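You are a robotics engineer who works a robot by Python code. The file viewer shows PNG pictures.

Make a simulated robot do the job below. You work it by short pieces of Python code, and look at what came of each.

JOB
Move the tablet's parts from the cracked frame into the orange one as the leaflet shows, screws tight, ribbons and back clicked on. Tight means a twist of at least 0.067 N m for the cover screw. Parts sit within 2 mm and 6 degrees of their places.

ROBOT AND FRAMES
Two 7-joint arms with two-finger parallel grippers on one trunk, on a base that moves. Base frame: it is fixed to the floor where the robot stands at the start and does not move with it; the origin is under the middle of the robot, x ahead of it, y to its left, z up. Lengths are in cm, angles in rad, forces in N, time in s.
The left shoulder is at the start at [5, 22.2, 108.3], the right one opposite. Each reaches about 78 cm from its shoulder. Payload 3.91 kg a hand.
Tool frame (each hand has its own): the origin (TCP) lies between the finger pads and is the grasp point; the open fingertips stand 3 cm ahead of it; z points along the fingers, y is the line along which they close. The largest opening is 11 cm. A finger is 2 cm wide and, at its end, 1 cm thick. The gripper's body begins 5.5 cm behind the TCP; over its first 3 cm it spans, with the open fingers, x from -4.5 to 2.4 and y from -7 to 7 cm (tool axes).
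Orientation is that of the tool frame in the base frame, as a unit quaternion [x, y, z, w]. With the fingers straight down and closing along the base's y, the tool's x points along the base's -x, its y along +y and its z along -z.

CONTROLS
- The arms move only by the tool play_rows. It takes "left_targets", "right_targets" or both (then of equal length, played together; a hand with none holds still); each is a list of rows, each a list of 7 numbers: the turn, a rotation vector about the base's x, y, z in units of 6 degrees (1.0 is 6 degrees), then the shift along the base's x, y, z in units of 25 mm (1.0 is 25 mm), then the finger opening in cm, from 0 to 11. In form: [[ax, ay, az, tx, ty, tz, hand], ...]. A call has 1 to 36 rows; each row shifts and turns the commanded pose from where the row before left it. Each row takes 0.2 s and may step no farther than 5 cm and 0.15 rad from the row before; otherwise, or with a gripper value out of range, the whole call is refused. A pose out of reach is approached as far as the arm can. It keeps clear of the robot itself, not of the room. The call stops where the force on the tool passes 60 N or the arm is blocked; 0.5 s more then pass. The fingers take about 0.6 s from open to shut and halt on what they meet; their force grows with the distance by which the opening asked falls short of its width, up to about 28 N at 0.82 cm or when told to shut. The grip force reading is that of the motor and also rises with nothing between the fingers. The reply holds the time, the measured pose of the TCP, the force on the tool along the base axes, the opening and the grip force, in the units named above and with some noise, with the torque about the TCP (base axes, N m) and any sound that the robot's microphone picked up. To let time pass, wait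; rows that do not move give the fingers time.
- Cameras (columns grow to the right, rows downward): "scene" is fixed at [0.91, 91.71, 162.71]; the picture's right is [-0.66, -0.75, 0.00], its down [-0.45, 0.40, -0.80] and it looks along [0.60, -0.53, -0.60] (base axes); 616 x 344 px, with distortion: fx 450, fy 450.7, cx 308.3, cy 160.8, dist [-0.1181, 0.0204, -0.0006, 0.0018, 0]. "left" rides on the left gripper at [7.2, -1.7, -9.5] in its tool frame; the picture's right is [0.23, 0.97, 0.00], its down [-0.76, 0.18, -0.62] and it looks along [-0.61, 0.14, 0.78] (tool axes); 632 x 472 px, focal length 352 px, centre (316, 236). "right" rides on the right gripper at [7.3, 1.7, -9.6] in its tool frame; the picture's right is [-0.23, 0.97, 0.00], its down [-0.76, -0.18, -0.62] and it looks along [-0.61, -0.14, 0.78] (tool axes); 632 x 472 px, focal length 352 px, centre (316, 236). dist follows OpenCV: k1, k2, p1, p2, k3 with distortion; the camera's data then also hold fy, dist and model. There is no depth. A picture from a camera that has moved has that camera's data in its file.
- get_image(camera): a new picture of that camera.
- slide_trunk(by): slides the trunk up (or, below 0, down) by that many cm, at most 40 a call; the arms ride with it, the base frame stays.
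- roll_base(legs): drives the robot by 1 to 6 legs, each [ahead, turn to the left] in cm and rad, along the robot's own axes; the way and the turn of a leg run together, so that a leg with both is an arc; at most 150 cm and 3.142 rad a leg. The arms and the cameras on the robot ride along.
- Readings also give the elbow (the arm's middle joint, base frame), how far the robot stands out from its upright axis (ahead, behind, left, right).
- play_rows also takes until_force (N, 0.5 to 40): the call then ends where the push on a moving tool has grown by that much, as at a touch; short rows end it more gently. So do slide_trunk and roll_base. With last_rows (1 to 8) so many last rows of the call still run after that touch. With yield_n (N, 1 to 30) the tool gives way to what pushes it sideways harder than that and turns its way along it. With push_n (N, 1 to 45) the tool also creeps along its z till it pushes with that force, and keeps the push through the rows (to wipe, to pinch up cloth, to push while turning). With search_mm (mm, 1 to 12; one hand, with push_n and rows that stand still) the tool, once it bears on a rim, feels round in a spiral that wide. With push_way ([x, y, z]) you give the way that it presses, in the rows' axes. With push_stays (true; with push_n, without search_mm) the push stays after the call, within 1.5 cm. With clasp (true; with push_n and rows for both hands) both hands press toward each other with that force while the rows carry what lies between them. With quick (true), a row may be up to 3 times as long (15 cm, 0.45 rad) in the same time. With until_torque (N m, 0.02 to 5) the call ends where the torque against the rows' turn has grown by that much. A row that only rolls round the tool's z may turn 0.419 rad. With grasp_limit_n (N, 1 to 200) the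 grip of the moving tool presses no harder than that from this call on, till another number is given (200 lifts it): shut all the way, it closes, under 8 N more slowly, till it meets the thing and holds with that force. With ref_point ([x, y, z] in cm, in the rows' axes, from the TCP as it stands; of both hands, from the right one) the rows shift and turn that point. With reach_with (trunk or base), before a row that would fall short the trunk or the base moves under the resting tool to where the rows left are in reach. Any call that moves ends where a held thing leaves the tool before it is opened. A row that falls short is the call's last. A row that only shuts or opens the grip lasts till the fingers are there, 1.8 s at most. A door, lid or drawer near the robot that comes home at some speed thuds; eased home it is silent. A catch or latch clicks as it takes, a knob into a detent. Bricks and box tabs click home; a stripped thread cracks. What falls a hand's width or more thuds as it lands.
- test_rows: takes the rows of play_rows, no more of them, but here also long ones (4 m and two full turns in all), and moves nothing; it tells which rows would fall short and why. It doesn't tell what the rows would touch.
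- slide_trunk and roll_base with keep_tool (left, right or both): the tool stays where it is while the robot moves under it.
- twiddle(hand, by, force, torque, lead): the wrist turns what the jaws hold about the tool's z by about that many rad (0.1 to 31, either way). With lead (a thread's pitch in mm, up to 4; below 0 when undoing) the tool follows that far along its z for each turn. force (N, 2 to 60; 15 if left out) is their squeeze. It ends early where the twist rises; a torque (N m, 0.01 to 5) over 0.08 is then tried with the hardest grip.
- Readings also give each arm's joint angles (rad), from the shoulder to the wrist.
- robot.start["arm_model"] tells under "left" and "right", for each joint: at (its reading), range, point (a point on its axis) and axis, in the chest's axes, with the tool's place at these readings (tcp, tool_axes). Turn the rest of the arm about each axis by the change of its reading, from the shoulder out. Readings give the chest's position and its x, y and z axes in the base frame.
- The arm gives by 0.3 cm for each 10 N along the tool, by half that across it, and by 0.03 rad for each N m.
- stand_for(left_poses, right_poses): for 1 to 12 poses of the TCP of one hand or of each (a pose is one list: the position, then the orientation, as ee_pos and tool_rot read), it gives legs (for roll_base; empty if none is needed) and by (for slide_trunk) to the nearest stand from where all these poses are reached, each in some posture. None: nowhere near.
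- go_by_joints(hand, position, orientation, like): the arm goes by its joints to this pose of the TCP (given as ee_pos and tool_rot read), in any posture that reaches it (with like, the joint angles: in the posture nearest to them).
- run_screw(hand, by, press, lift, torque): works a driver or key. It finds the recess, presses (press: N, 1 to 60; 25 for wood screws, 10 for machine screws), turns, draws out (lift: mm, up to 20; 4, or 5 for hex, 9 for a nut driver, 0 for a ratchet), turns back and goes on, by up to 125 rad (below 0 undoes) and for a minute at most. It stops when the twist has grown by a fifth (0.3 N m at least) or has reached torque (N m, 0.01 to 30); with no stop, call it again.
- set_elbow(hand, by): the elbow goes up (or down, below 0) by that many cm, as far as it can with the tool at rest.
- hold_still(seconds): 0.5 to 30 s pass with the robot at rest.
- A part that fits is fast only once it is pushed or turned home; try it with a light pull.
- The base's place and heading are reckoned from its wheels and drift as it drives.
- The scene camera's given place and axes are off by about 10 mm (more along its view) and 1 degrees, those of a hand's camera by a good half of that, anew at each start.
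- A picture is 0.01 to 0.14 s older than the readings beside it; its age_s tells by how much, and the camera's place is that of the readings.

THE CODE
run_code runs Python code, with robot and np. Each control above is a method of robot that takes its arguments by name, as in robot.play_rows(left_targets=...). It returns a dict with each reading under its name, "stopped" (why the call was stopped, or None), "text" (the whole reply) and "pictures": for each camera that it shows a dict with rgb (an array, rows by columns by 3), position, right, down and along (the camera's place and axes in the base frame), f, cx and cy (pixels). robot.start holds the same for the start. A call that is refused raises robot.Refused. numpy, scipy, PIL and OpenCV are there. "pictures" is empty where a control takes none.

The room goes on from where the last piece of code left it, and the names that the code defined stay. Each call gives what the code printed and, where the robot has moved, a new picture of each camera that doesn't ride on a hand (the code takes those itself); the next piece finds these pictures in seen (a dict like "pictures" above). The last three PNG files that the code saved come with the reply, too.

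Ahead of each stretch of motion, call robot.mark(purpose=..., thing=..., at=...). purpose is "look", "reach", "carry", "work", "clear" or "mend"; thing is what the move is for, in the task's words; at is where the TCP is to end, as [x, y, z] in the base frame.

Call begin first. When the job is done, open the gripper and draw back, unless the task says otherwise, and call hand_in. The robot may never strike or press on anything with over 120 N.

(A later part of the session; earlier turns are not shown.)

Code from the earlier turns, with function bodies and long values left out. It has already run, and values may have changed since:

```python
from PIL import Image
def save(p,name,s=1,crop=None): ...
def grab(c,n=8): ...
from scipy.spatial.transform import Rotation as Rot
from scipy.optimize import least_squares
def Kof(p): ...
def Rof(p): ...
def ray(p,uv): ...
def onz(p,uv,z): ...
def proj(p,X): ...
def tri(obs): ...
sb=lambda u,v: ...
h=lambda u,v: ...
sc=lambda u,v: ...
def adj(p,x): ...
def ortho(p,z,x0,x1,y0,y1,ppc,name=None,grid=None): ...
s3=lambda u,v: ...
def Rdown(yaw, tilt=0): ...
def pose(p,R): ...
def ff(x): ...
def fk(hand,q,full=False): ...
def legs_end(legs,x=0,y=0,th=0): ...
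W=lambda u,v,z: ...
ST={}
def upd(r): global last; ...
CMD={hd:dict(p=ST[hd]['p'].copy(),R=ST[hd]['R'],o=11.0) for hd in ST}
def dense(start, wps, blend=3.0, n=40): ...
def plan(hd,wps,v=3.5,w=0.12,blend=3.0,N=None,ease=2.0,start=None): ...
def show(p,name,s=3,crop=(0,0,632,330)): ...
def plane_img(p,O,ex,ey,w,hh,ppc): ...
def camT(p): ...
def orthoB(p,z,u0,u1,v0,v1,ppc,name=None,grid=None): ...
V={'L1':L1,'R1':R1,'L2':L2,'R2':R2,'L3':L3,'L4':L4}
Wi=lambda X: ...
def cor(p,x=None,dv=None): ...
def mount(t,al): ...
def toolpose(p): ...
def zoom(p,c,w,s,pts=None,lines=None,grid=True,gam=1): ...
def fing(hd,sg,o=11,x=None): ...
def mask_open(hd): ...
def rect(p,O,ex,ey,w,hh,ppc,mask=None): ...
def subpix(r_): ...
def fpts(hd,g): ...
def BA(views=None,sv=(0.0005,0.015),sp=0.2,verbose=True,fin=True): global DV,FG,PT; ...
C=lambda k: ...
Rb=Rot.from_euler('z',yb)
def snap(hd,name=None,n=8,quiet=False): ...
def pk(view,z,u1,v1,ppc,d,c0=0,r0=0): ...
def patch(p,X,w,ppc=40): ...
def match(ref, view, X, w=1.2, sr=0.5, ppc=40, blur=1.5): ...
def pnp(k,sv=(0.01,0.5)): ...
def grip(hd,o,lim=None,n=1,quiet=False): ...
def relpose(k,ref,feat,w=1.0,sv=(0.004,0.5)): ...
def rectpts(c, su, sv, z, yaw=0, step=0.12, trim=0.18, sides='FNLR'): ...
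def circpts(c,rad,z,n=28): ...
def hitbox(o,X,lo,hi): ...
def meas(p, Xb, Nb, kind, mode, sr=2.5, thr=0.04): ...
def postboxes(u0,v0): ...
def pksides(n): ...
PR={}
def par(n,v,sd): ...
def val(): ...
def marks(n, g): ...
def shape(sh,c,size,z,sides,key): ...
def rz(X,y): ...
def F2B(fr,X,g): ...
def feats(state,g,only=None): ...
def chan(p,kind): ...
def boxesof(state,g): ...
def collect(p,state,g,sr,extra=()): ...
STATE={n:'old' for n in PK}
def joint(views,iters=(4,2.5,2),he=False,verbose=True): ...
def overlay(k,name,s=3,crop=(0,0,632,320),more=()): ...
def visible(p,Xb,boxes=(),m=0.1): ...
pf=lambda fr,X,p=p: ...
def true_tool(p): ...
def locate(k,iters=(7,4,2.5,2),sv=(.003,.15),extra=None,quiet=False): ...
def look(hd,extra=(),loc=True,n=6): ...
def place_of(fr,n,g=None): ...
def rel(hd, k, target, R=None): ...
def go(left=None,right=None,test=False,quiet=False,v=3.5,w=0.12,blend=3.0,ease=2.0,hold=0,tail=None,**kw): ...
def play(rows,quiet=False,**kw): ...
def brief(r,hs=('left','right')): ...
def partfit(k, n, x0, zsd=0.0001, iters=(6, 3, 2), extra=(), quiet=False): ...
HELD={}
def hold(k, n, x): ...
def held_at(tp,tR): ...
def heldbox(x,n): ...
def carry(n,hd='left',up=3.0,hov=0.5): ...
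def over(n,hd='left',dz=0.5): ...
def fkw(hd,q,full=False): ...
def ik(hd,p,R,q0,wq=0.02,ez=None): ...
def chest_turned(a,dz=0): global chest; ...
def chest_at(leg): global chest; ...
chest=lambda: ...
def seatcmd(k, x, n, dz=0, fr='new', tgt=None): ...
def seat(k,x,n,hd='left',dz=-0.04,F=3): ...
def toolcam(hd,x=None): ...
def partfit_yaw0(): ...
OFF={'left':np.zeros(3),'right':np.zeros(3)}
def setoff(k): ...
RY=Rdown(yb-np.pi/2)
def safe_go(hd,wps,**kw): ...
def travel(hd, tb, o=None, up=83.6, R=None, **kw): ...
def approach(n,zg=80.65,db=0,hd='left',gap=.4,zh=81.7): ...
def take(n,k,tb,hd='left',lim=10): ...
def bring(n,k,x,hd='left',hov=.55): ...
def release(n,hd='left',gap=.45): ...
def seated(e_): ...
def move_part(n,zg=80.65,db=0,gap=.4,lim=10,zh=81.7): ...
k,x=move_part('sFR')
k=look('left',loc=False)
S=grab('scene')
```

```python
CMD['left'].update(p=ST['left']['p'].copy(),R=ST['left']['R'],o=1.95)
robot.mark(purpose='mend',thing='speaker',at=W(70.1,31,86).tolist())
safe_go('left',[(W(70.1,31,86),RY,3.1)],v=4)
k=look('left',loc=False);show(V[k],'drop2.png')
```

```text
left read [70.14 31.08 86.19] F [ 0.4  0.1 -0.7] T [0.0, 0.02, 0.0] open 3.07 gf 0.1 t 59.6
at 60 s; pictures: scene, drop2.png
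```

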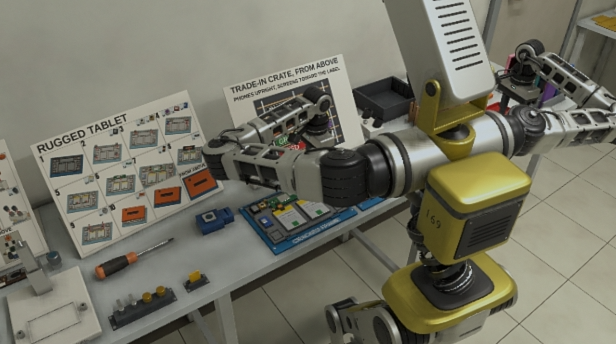

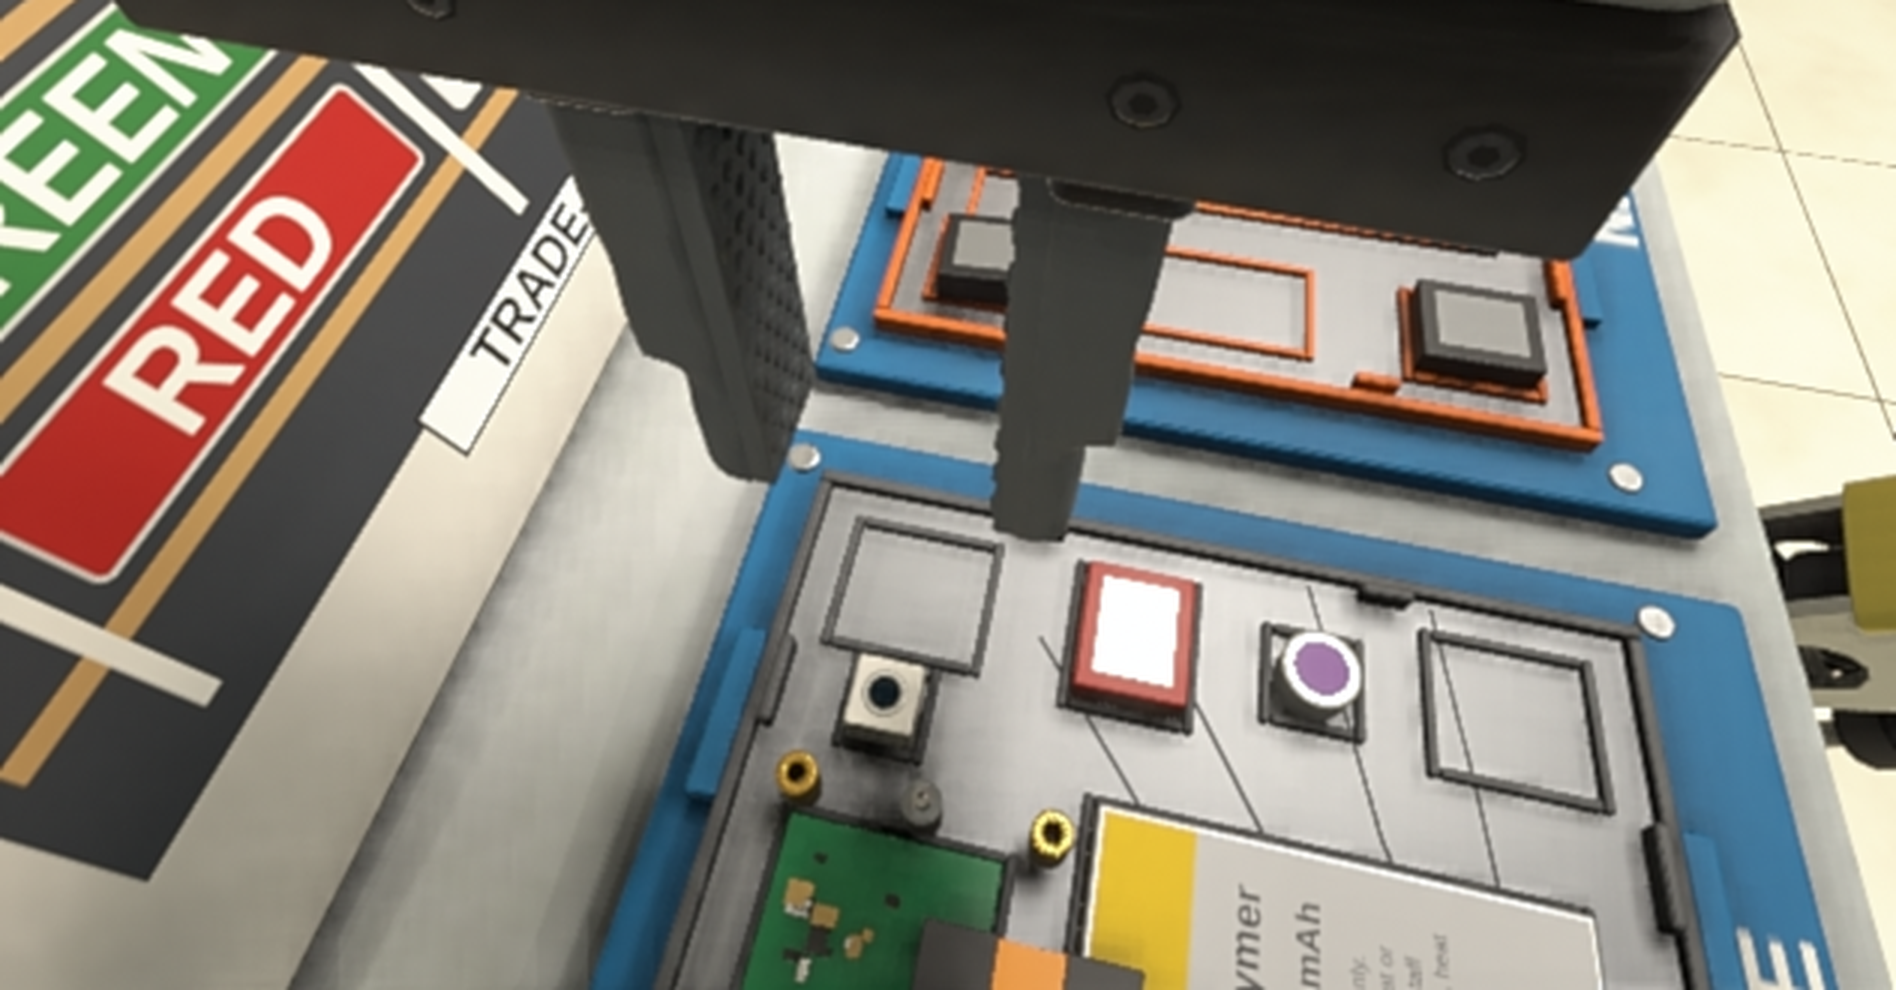

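```python
c=V['L24']['cmd'];st=dict(p=c[0],R=c[1],o=1.7000000000000002);p0=c[0];p1=p0+W(0,-28,.55)
rows,_=plan('left',[(np.r_[p0[:2],83.6],None,None,2),(np.r_[p1[:2],83.6],None,None,2),(p1,None,None)],4,.12,3,None,2.5,start=st)
print(np.c_[Wi(np.cumsum(rows[:,3:6],0)*2.5),rows[:,6]])
overlay('L24','o24.png',more=[]);overlay('L23','o23.png')
```

```text
[[  0.     0.     0.75   1.7 ]
 [ -0.    -0.75   2.67   1.7 ]
 [ -0.    -4.44   2.91   1.7 ]
 [ -0.    -8.17   2.91   1.7 ]
 [  0.   -11.9    2.91   1.7 ]
 [  0.   -15.63   2.91   1.7 ]
 [ -0.   -19.35   2.91   1.7 ]
 [ -0.   -23.08   2.91   1.7 ]
 [  0.   -26.8    2.84   1.7 ]
 [ -0.   -28.     1.3    1.7 ]
 [ -0.   -28.     0.55   1.7 ]]
at 60 s; pictures: o24.png, o23.png
```

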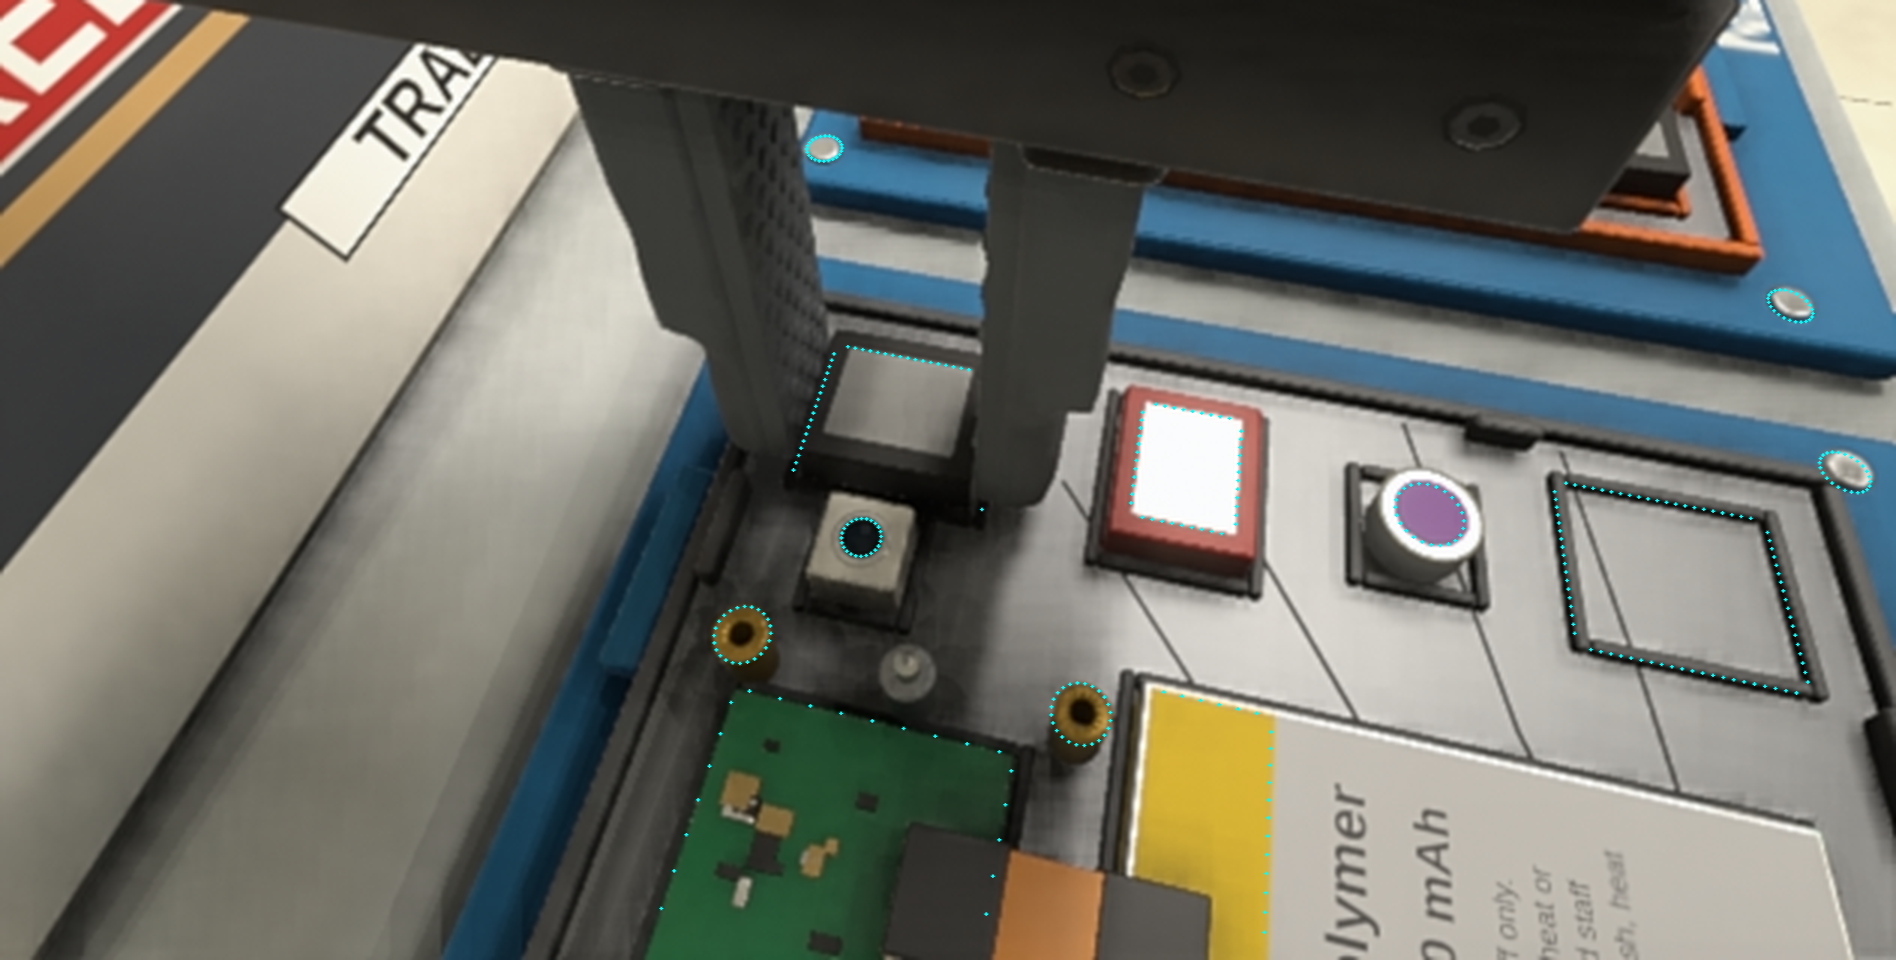

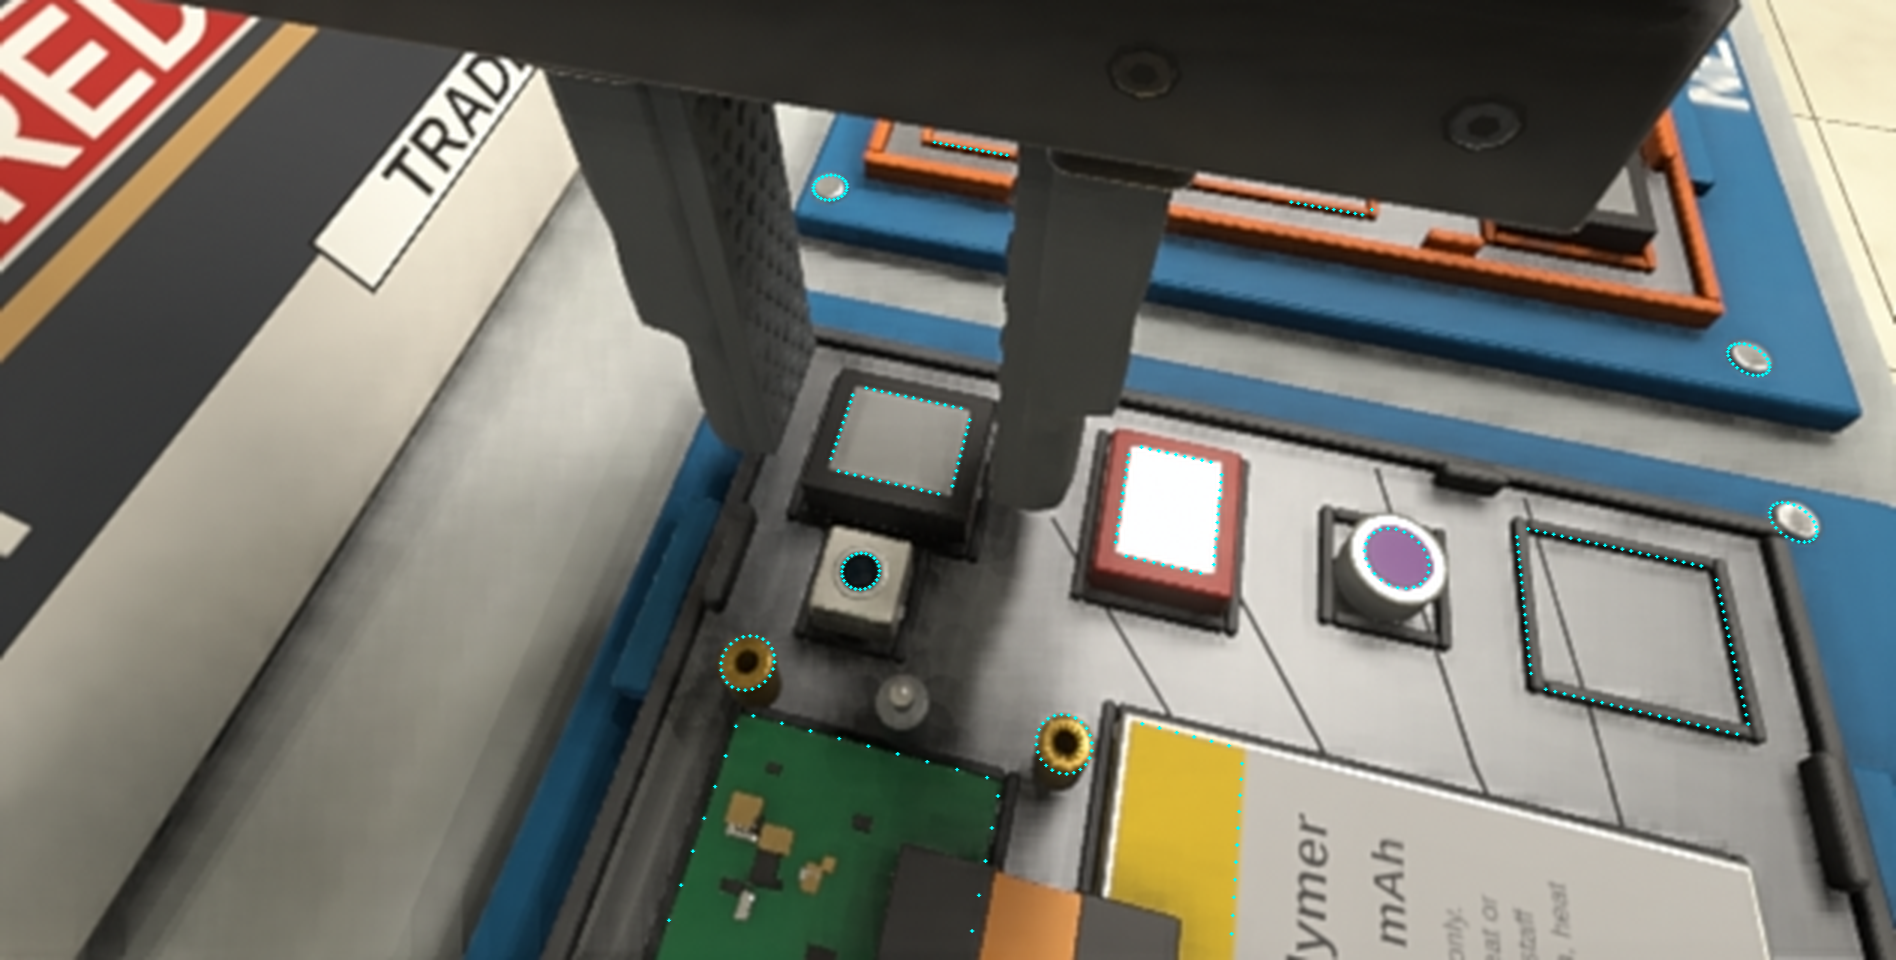

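```python
STATE['sFR']='lost';V[k]['state']=dict(STATE);V[k]['extra']=[((68.3,20.8,77.2),(71.9,24,78.4))];locate(k);kd=k
PR['zro']=[0,0,.15]
joint(['R2','L4','R5','L6','L13','L14','L16','L18','L20','L23',kd],iters=(2.5,2),he=False)
locate(kd);setoff(kd)
x=partfit(kd,'sFR',[70.2,22.3,0.15,0.1],iters=(8,5,3,2))
robot.mark(purpose='mend',thing='speaker',at=W(x[0],x[1],80.8).tolist())
safe_go('left',[(W(x[0],x[1]+.5,84)-OFF['left'],None,3.5,2),(W(x[0],x[1],82.2)-OFF['left'],None,3.5)],v=3)
k=look('left',extra=[((68.3,20.8,77.2),(71.9,24,78.4))]);x=partfit(k,'sFR',x,iters=(8,5,3,2));print(place_of('new','sFL'));partfit(k,'sFR',x,zsd=.3)
overlay(k,'f1.png',s=6,crop=(180,60,480,230),more=[partfit.pts])
```

```text
L26 n 480 med px 0.2 TCP [70.18 30.87 86.09] rot [ 0.23 -0.3  -0.28] vs cmd [ 0.08 -0.13  0.09] vs pic [ 0.1  -0.13  0.07]
{'newU': 64.682, 'newV': 12.542, 'newY': 0.004, 'oldU': 64.574, 'oldV': 40.532, 'oldY': 0.004, 'zr': 77.312, 'zro': -0.092, 'rvA': 8.584, 'rvA2': -8.594, 'rvB': 12.401, 'rvZ': 76.919, 'rvR': 0.339, 'poA1': 2.306, 'poA2': 6.599, 'poB': 6.001, 'poZ': 78.267, 'poR': 0.347, 'spU': 1.914, 'spV': 1.51, 'spZ': 78.131, 'blU': 3.629, 'blV': 2.22, 'blZ': 77.702, 'goR': 0.46, 'goZ': 78.276, 'whR': 0.276, 'whZ': 78.186, 'reU': 1.427, 'reV': 1.821, 'reZ': 78.03, 'moR': 0.463, 'moZ': 78.034, 'baZ': 77.933, 'bgA': -2.954, 'bgV': 1.54, 'bgU': 1.635, 'byA': 3.043, 'byU': 1.503, 'byV': 5.551, 'boU': 3.6, 'boV': 11.0, 'boZ': 77.722, 'sNL_a': 0.0, 'sNL_b': 0.0, 'sNL_y': 0.0, 'sFL_a': 0.0, 'sFL_b': -0.0, 'sFL_y': 0.0, 'sNR_a': -0.0, 'sNR_b': 0.0, 'sNR_y': 0.0, 'sFR_a': -0.0, 'sFR_b': -0.0, 'sFR_y': 0.0, 'blue_a': -0.0, 'blue_b': -0.0, 'blue_y': -0.0, 'gold_a': 0.0, 'gold_b': 0.0, 'gold_y': 0.0, 'white_a': -0.0, 'white_b': 0.0, 'white_y': -0.0, 'red_a': -0.0, 'red_b':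 0.0, 'red_y': 0.0, 'mot_a': -0.0, 'mot_b': 0.0, 'mot_y': -0.0, 'batL_a': -0.0, 'batL_b': 0.0, 'batL_y': 0.0, 'batR_a': 0.0, 'batR_b': 0.0, 'batR_y': -0.0, 'board_a': 0.0, 'board_b': -0.0, 'board_y': 0.0}
R2 997 med px 0.07 [ 0.01 -0.22  0.04] [-0.14 -0.18 -0.06]
L4 609 med px 0.12 [0.07 0.   0.05] [-0.02  0.    0.04]
R5 279 med px 0.07 [-0.01 -0.01  0.12] [-0.02 -0.05 -0.01]
L6 305 med px 0.14 [-0.11  0.12  0.19] [ 0.02 -0.06 -0.01]
L13 271 med px 0.1 [-0.01  0.06  0.11] [ 0.08  0.21 -0.12]
L14 451 med px 0.08 [-0.04  0.05 -0.12] [-0.06 -0.08  0.03]
L16 263 med px 0.09 [ 0.01 -0.05 -0.14] [-0.07  0.05  0.05]
L18 338 med px 0.12 [-0.08 -0.   -0.03] [0.07 0.04 0.03]
L20 334 med px 0.1 [ 0.1   0.06 -0.05] [0.07 0.12 0.07]
L23 393 med px 0.16 [-0.02  0.1  -0.07] [ 0.04  0.01 -0.04]
L26 480 med px 0.13 [-0.06  0.11 -0.03] [ 0.04 -0.04  0.02]
left [-0.19 -0.24  0.21] [-0.62  0.57 -1.46]
right [-0.24  0.18 -0.07] [0.21 0.54 0.2 ]
L26 n 480 med px 0.13 TCP [70.16 30.87 86.03] rot [ 0.01 -0.34 -0.3 ] vs cmd [ 0.06 -0.13  0.03] vs pic [ 0.08 -0.13  0.01]
   sFR at [70.094, 22.477, 0.15] yaw deg 4.18 n 28 med px 0.07
left read [69.95 22.95 82.21] F [ 0.2 -0.5  0.5] T [0.02, 0.03, 0.02] open 3.57 gf 0.1 t 61.2
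L27 n 289 med px 0.15 TCP [70.02 22.61 82.16] rot [ 0.01 -0.18 -0.3 ] vs cmd [-0.01  0.   -0.02] vs pic [-0.03 -0.1  -0.04]
   sFR at [70.095, 22.467, 0.15] yaw deg 4.46 n 42 med px 0.12
[70.15 22.36  0.  ]
   sFR at [70.112, 22.414, 0.033] yaw deg 4.42 n 46 med px 0.13
at 61 s; pictures: scene, f1.png
```

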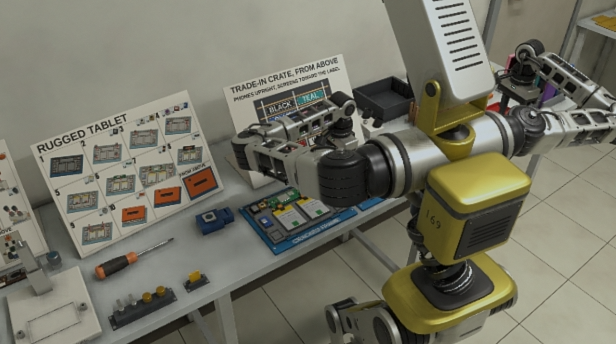

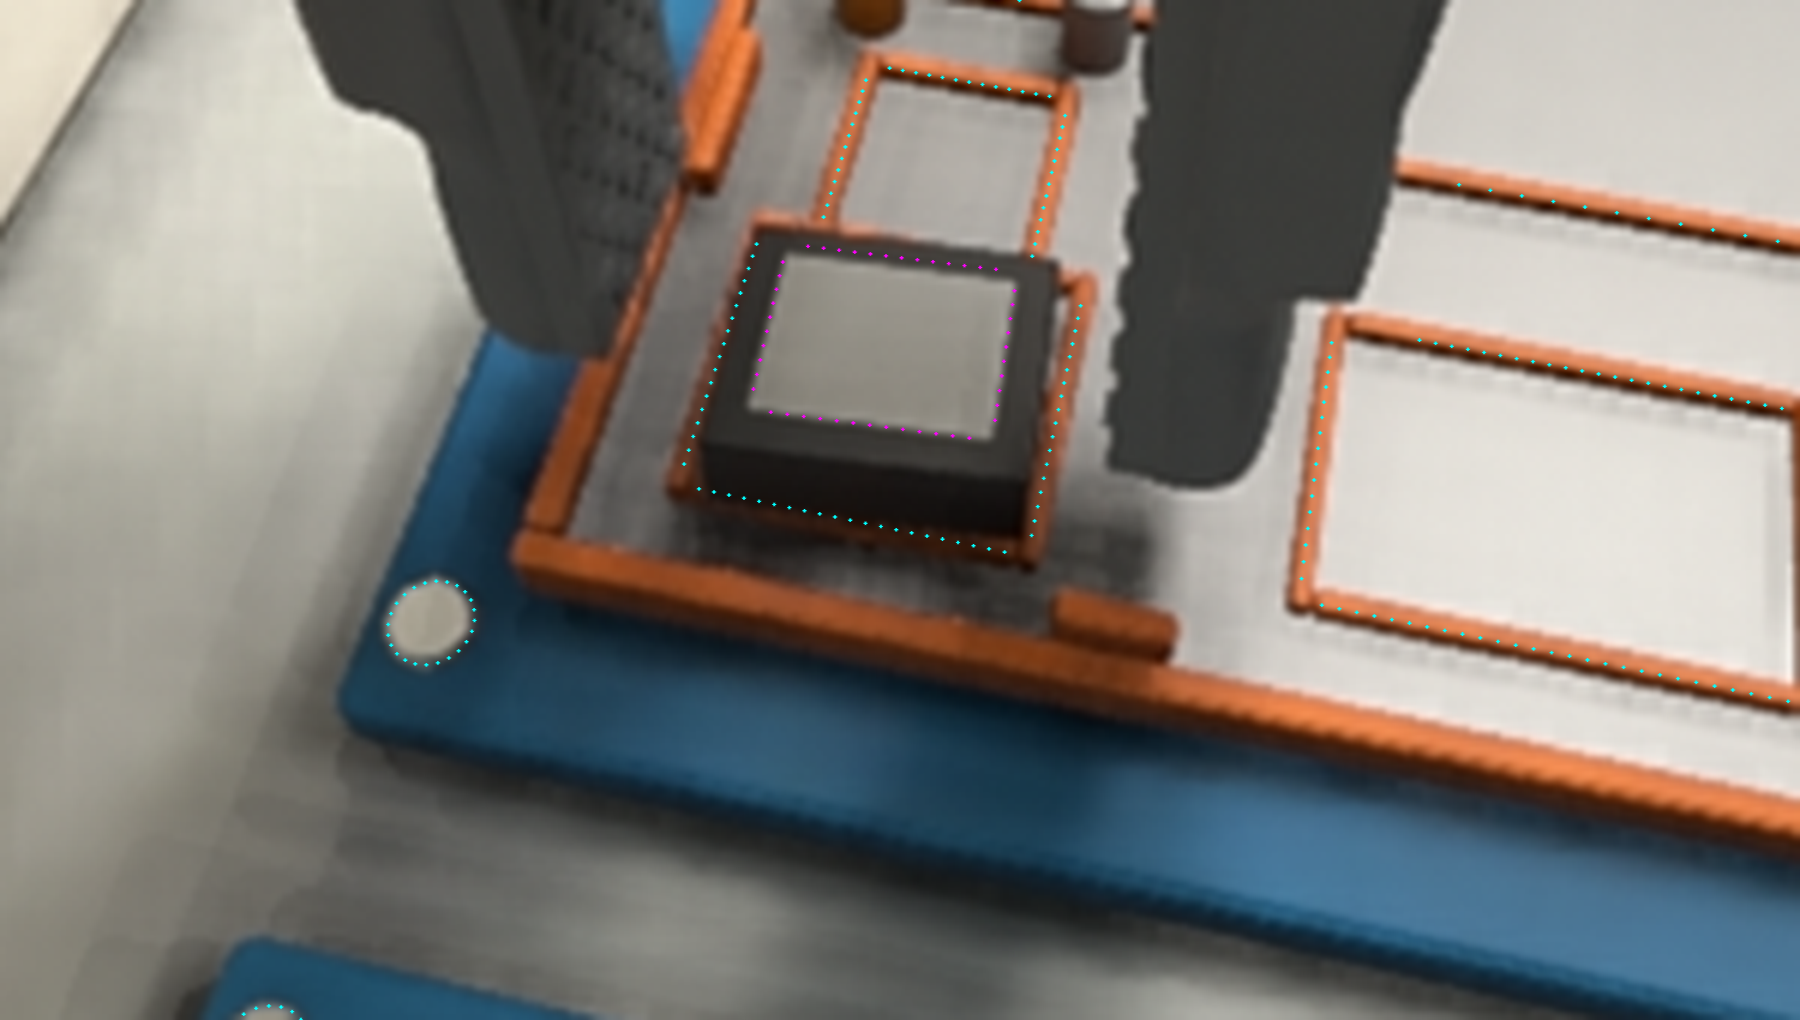

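```python
def fit6(k,n,x0,sd,iters=(5,3,2),extra=()):
    # x=(u,v,dz,yaw,roll about u,pitch about v), about the part's bottom centre
    p=C(k);g=val();x=np.array(x0,float);zf=g['zr']-.1
    def pts(x):
        Rm=Rot.from_euler('ZXY',x[3:6]).as_matrix();o=[]
        for i,(sh,c,size,z,ch,mode,sides) in enumerate(marks(n,g)):
            X,N_=shape(sh,np.array(c,float),np.array(size) if sh=='r' else size,z-zf,sides,(n,i))
            o.append((X@Rm.T+x[:3]+[0,0,zf],rz(N_,x[3]),ch,mode))
        return o
    for sr in iters:
        D=[]
        for X,N_,ch,mode in pts(x):
            uv,nn,ok=meas(p,X,N_,ch,mode,sr,.05);ok&=visible(p,X,extra,m=.02);D.append((ok,uv[ok],nn[ok]))
        f=lambda x:np.r_[np.concatenate([((proj(p,Rb.apply(X[ok]))-uv)*nn).sum(1) for (X,_,_,_),(ok,uv,nn) in zip(pts(x),D) if ok.any()])/.3,(x-x0)/sd]
        s=least_squares(f,x,loss='soft_l1');x=s.x
    print('  ',n,x[:3].round(3).tolist(),'deg',np.degrees(x[3:]),'med px',(np.median(abs(s.fun[:-6]))*.3).round(2));partfit.pts=np.vstack([q[0] for q in pts(x)]);return x
x6=fit6(k,'sFR',[70.1,22.45,.1,.07,0,0],np.array([1,1,.03,1,.3,.3]))
fit6(kd,'sFR',[70.1,22.45,.1,.07,0,0],np.array([1,1,.03,1,.3,.3]))
fit6('L17','sNL',[59.2,22.33,0,0,0,0],np.array([1,1,.03,1,.3,.3]));
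```

```text
sFR [70.094, 22.587, 0.098] deg [ 4.72  6.46 -0.16] med px 0.07
   sFR [70.1, 22.588, 0.1] deg [ 4.73  5.89 -0.55] med px 0.05
   sNL [59.183, 22.324, -0.018] deg [0.1  0.35 0.69] med px 0.05
at 61 s; pictures: none, as the robot has not moved
```

```python
Rm=Rot.from_euler('ZXY',[x6[3],np.radians(6.1),0]);Rg=Rb*Rm*Rb.inv()*RY
tb=np.r_[x6[:2],77.21+x6[2]]+Rm.apply([0,0,3.43])
c,Rc=rel('left',k,tb,Rg)
r=go(left=[(c+Rb.apply(Rm.apply([0,0,.8])),Rc,3.3,.3),(c,Rc,3.2)],v=.6,w=.06,ease=1,until_force=4)
assert not r['stopped']
grip('left',0,18)
k=look('left',extra=[((68.3,20.8,77.2),(71.9,24,78.4))]);x6=fit6(k,'sFR',x6,np.array([1,1,.03,1,.3,.3]))
tp,tR=V[k]['tt'],V[k]['tRR']
Rpart=Rb*Rot.from_euler('ZXY',x6[3:])*Rb.inv()
print('part vs tool',np.degrees(Wi((RY*tR.inv()*Rpart).as_rotvec())))
Pm=Rb.apply(np.r_[x6[:2],77.21+x6[2]]+Rot.from_euler('ZXY',x6[3:]).apply([0,0,.49]))
HELD.clear();HELD.update(n='sFR',p=tR.inv().apply(Pm-tp),yaw=Wi((RY*tR.inv()*Rpart).as_rotvec())[2]);print(HELD)
```

```text
left read [70.15 22.35 80.68] F [-0.6  0.4 -0.2] T [-0.01, -0.01, -0.01] open 3.21 gf 0.1 t 62.5
left read [70.11 22.39 80.68] F [-1.8 -0.9  0.3] T [-0.03, 0.02, 0.01] open 2.54 gf 16.0 t 63.3
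L28 n 267 med px 0.11 TCP [70.18 22.15 80.69] rot [5.99 0.47 4.91] vs cmd [ 0.04 -0.07 -0.05] vs pic [ 0.16 -0.02  0.04]
   sFR [70.096, 22.629, 0.098] deg [4.38 5.98 0.32] med px 0.05
part vs tool [-0.02  0.05 -0.52]
{'n': 'sFR', 'p': array([ 0.13, -0.03,  2.92]), 'yaw': np.float64(-0.00914766130594014)}
at 63 s; pictures: scene
```

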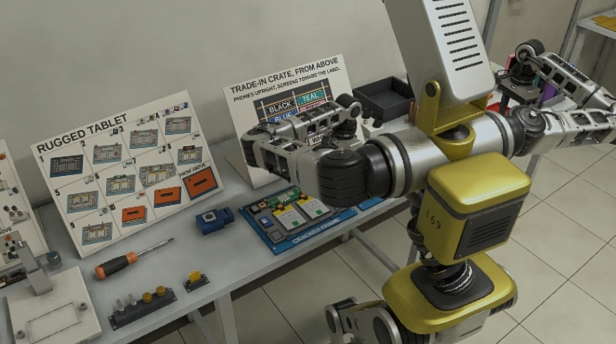

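```python
STATE['sFR']='hand';setoff(k)
RG=Rot.from_euler('z',.004+.008)*RY
def travel(hd,tb,o=None,up=83.4,R=None,v=3.2,**kw):
    p0=CMD[hd]['p'].copy();p1=Rb.apply(tb)-OFF[hd];zu=max(up,p0[2],p1[2])
    wps=[(np.r_[p0[:2],zu],None,None,2)] if zu>p0[2]+.2 else []
    wps+=[(np.r_[p1[:2],zu],R,o,2),(p1,R,o)] if zu>p1[2]+.2 else [(p1,R,o)]
    return safe_go(hd,wps,v=v,ease=3,**kw)
def take(n,k,tb,hd='left',lim=18):
    c,Rc=rel(hd,k,tb,RG)
    r=go(**{hd:[(c,Rc,None)]},v=.5,ease=1,until_force=4,quiet=True)
    if r['stopped']: raise RuntimeError('touch on the way down')
    grip(hd,0,lim)
    STATE[n]='hand';x0=np.r_[place_of('old',n)[:2],0,0]
    k=look(hd,extra=heldbox(x0,n));setoff(k);x=partfit(k,n,x0);print('   from its seat',x[:2]-x0[:2]);hold(k,n,x);return k,x
Rc=RG*V[k]['tRR'].inv()*CMD['left']['R']
tb=Wi(W(*place_of('new','sFR')[:2],77.7+.55)-RG.apply(HELD['p']))
robot.mark(purpose='carry',thing='speaker',at=Rb.apply(tb-[0,0,.55]).tolist())
travel('left',tb,R=Rc);k,x,e_=over('sFR','left',.55);setoff(k)
overlay(k,'%s.png'%k,s=2.5,crop=(100,20,632,280),more=[partfit.pts])
```

```text
left read [70.19  3.01 81.12] F [ 0.3 -0.2  0.3] T [0.0, 0.01, 0.01] open 2.53 gf 16.0 t 66.0
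L29 n 318 med px 0.14 TCP [70.13  2.65 81.26] rot [ 0.18 -0.17  0.54] vs cmd [-0.08 -0.06  0.04] vs pic [-0.02 -0.06  0.1 ]
   sFR at [70.11, 2.782, 0.639] yaw deg -0.07 n 46 med px 0.07
   slip in hand [ 0. -0.] to go [0.108, -0.02, -0.639] yaw deg 0.29
at 66 s; pictures: scene, L29.png
```

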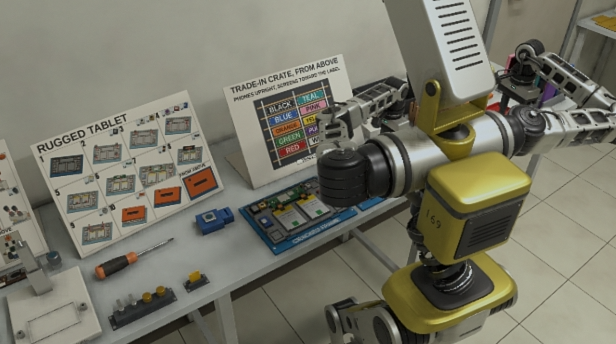

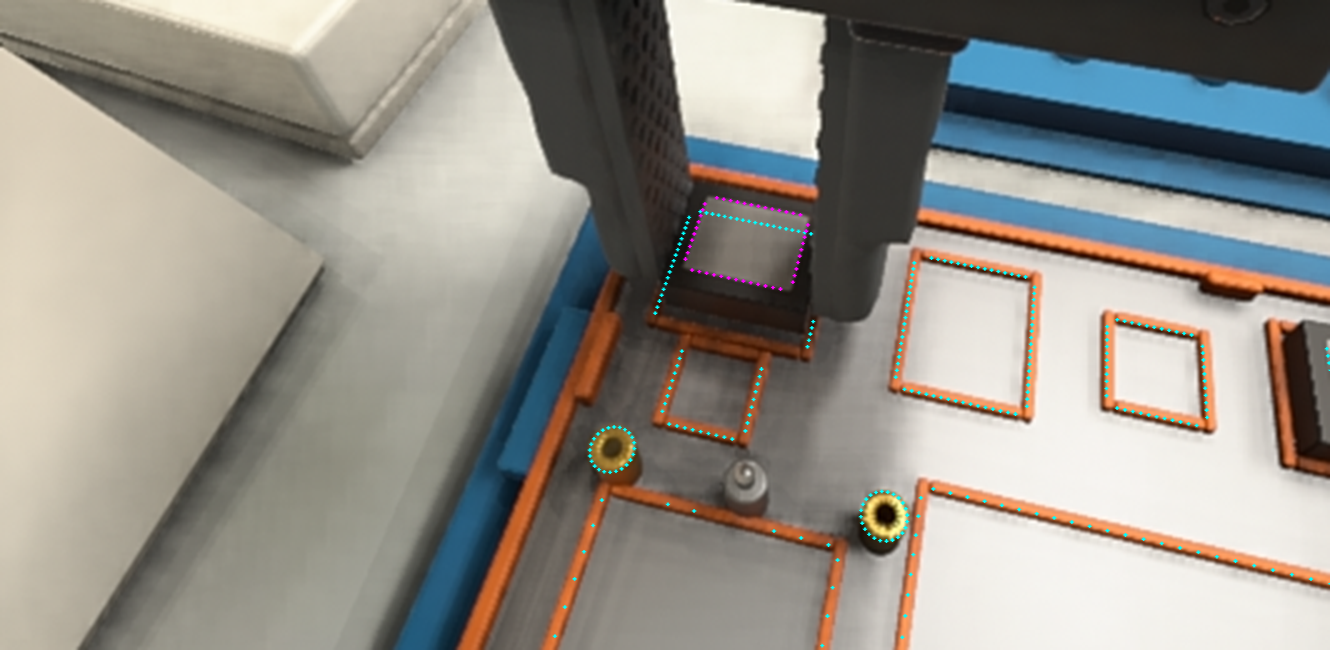

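```python
def seat(k,x,n,hd='left',dz=-0.02,F=3):
    c,Rc=seatcmd(k,x,n,dz)
    mid=c+[0,0,.35-dz]
    wps=[(mid,Rc,None,0.01),(c,Rc,None)] if x[2]>.45 else [(c,Rc,None)]
    r=go(**{hd:wps},v=.2,ease=0,until_force=F,quiet=True)
    return over(n,hd,0)
k,x,e_=seat(k,x,'sFR')
assert seated(e_)
k,x=release('sFR')
k,x=move_part('sFL',lim=18)
```

```text
L30 n 310 med px 0.17 TCP [70.26  2.58 80.72] rot [ 0.17 -0.14  1.04] vs cmd [-0.06 -0.11  0.16] vs pic [ 0.08 -0.09  0.05]
   sFR at [70.239, 2.716, 0.102] yaw deg 0.41 n 46 med px 0.06
   slip in hand [ 0. -0.] to go [-0.021, 0.046, -0.102] yaw deg -0.2
L31 n 308 med px 0.15 TCP [70.28  2.62 80.59] rot [ 0.27 -0.09  1.05] vs cmd [-0.04 -0.07  0.03] vs pic [-0.08 -0.01 -0.02]
   sFR at [70.239, 2.727, -0.0] yaw deg 0.73 n 46 med px 0.05
   PLACED sFR off by [ 0.02 -0.04] yaw 0.52
left read [70.01 50.57 81.73] F [-0.8 -0.2  1.1] T [0.01, -0.02, -0.01] open 3.01 gf 0.1 t 72.4
L32 n 339 med px 0.16 TCP [70.12 50.37 81.65] rot [0.07 0.14 1.04] vs cmd [ 0.05 -0.06 -0.01] vs pic [ 0.23 -0.09 -0.05]
   off target [0.09 0.02] q [ 1.1   1.32 -1.33  2.12  1.36 -1.45 -0.56]
left read [70.02 50.59 80.66] F [-1.1 -1.4 -0.3] T [-0.01, 0.01, 0.01] open 2.54 gf 15.8 t 74.3
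L33 n 274 med px 0.22 TCP [70.11 50.29 80.68] rot [0.06 0.18 0.42] vs cmd [ 0.13 -0.12  0.01] vs pic [ 0.06  0.06 -0.02]
   sFL at [70.067, 50.389, -0.0] yaw deg 0.26 n 46 med px 0.11
   from its seat [0.03 0.03]
left read [70.02 22.53 81.25] F [ 0.4  0.9 -0.3] T [-0.02, -0.02, 0.01] open 2.54 gf 16.0 t 77.2
L34 n 301 med px 0.11 TCP [70.1  22.26 81.14] rot [-0.22 -0.1   0.49] vs cmd [ 0.04 -0.12 -0.07] vs pic [-0.01 -0.1   0.02]
   sFL at [70.067, 22.346, 0.462] yaw deg 0.21 n 46 med px 0.06
   slip in hand [-0.  0.] to go [0.079, 0.016, -0.462] yaw deg 0.0
left read [70.16 22.58 80.83] F [-0.4 -0.2  0.1] T [0.0, 0.0, -0.02] open 2.54 gf 15.9 t 78.7
   ["stopped in row 3 (left hand): the force on the tool changed by as much as was asked; the commanded pose now lies on the row's line, as far along as the tool got"]
L35 n 297 med px 0.1 TCP [70.25 22.29 80.81] rot [0.01 0.29 0.52] vs cmd [ 0.1  -0.09 -0.02] vs pic [ 0.04 -0.03  0.02]
   sFL at [70.2, 22.391, 0.131] yaw deg 0.35 n 46 med px 0.08
   slip in hand [0. 0.] to go [-0.054, -0.029, -0.131] yaw deg -0.14
Traceback (most recent call last):
  File "code58", line 11, in <module>
    k,x=move_part('sFL',lim=18)
        ~~~~~~~~~^^^^^^^^^^^^^^
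  File "code50", line 7, in move_part
    if not seated(e_): overlay(k,'chk_%s.png'%k,more=[partfit.pts]);globals().update(k=k,x=x,e_=e_);raise RuntimeError('not seated')
                                                                                                    ^^^^^^^^^^^^^^^^^^^^^^^^^^^^^^^^
RuntimeError: not seated
at 79 s; pictures: scene, chk_L35.png
```

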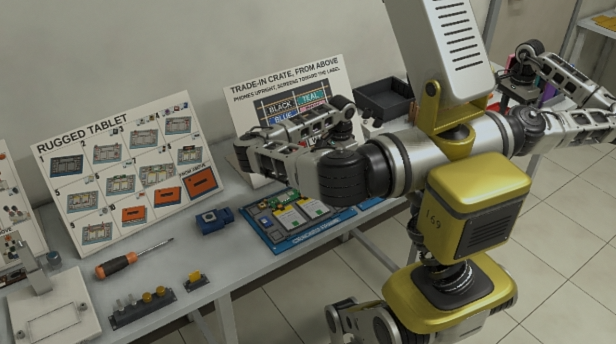

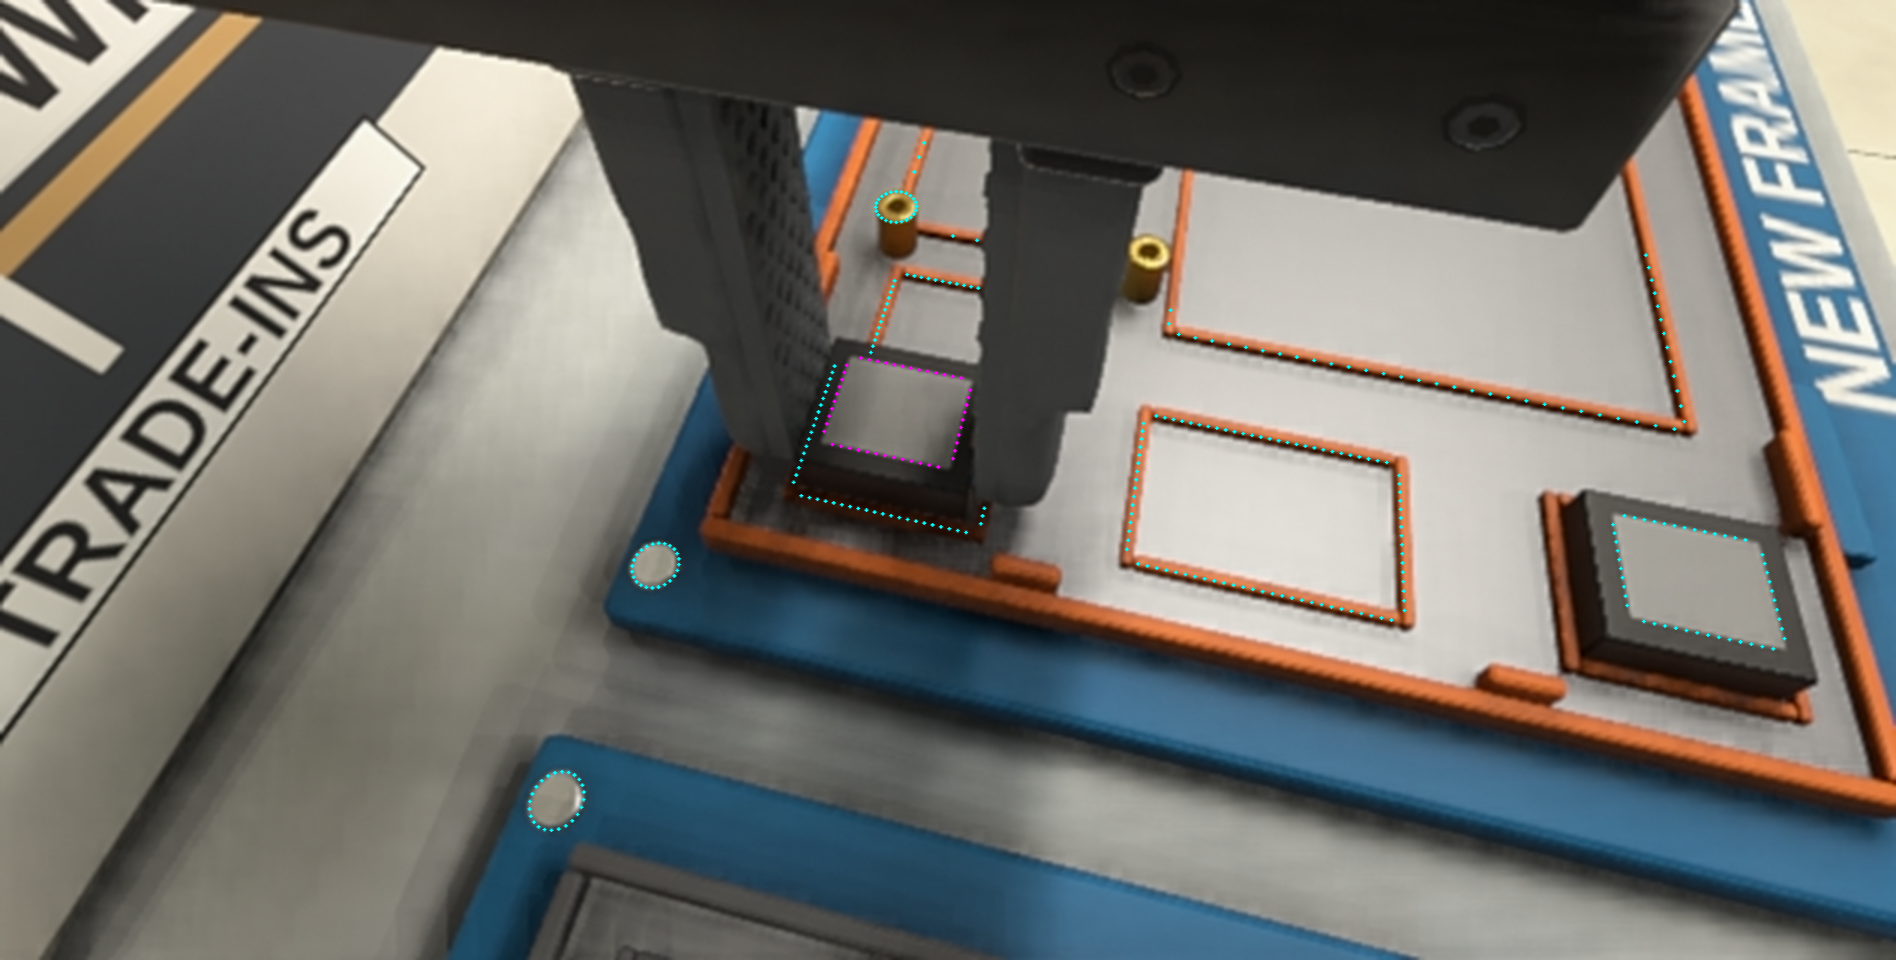

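```python
def nudge(k,x,n,e_,hd='left',gain=1.0,F=3):
    p0=CMD[hd]['p'].copy();d=W(e_[0],e_[1],0)*gain
    go(**{hd:[(p0+d+[0,0,.04],None,None,.001),(p0+d+[0,0,e_[2]-.04],None,None)]},v=.07,ease=0,until_force=F,quiet=True)
    return over(n,hd,0)
def seatcmd(k,x,n,dz=0,fr='new',tgt=None,ytol=.006):
    g=val();t=np.r_[place_of(fr,n)[:2] if tgt is None else tgt,77.7+dz];P_=W(x[0],x[1],77.7+x[2]);c=V[k]['cmd']
    rv=-Wi((V[k]['tRR']*RY.inv()).as_rotvec());rv[:2]+=HELD.get('tilt',[0,0]);rv[2]=g[fr+'Y']-x[3]
    rv[:2]*=np.abs(rv[:2])>.008;rv[2]*=abs(rv[2])>ytol
    dR=Rot.from_rotvec(Rb.apply(rv));tp=V[k]['tt'];new_tp=Rb.apply(t)+dR.apply(tp-P_)
    return c[0]+new_tp-tp,dR*c[1]
k,x,e_=nudge(k,x,'sFL',e_)
fit6('L31','sFR',[70.24,2.73,0,.01,0,0],np.array([1,1,.03,1,.3,.3]));fit6('L29','sNR',[59.2,2.76,0,.01,0,0],np.array([1,1,.03,1,.3,.3])) if False else None
fit6('L22','sNR',[59.2,2.76,0,.01,0,0],np.array([1,1,.03,1,.3,.3]));
```

```text
L36 n 296 med px 0.12 TCP [70.2  22.28 80.68] rot [0.02 0.29 0.51] vs cmd [ 0.11 -0.08  0.02] vs pic [ 0.04 -0.04 -0.12]
   sFL at [70.155, 22.374, 0.0] yaw deg 0.36 n 46 med px 0.07
   slip in hand [0. 0.] to go [-0.009, -0.012, -0.0] yaw deg -0.15
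   sFR [70.241, 2.725, -0.008] deg [ 0.75  0.16 -0.02] med px 0.04
   sNR [59.197, 2.754, -0.006] deg [0.44 0.17 0.22] med px 0.06
at 80 s; pictures: scene
```

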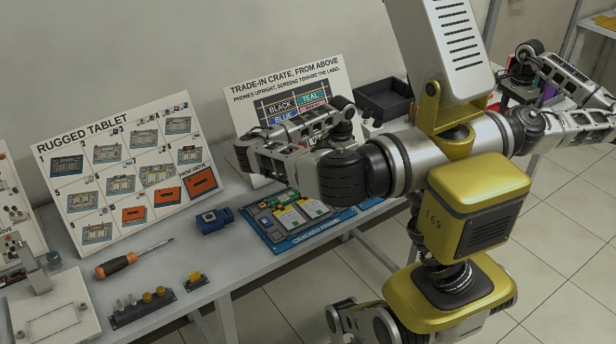

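```python
k,x=release('sFL')
def boxlines(p,fr,lo,hi):
    g=val();cs=np.array([[a,b,z] for a in(lo[0],hi[0]) for b in(lo[1],hi[1]) for z in(lo[2],hi[2])]);uv=proj(p,Rb.apply(F2B(fr,cs,g)))
    return [uv[[i,j]] for i in range(8) for j in range(i+1,8) if bin(i^j).count('1')==1],uv.mean(0)
ims=[]
for kk,sg in (('L14',1),('L27',1),('L29',-1),('L20',-1)):
    L,c_=boxlines(C(kk),'new',(7.4,min(sg*6.85,sg*8.35),77.2),(7.7,max(sg*6.85,sg*8.35),77.8));ims.append(zoom(C(kk),c_,(44,60),10,lines=L,gam=.7,grid=False))
for kk,(a0,a1) in (('L14',(2.7,3.7)),('L27',(2.7,3.7)),('L35',(2.7,3.7)),('L15',(-3.7,-2.7))):
    L,c_=boxlines(C(kk),'new',(a0,11.4,77.2),(a1,11.7,77.8));ims.append(zoom(C(kk),c_,(44,40),10,lines=L,gam=.7,grid=False))
Image.fromarray(np.vstack([np.hstack(ims[:4]),np.hstack(ims[4:])])).rotate(180).save('clip.png')
```

```text
L37 n 276 med px 0.13 TCP [70.19 22.28 80.67] rot [0.04 0.25 0.52] vs cmd [ 0.1  -0.08  0.01] vs pic [ 0.04 -0.05 -0.12]
   sFL at [70.153, 22.374, -0.0] yaw deg 0.4 n 46 med px 0.13
   PLACED sFL off by [0.01 0.01] yaw 0.19
at 81 s; pictures: scene, clip.png
```

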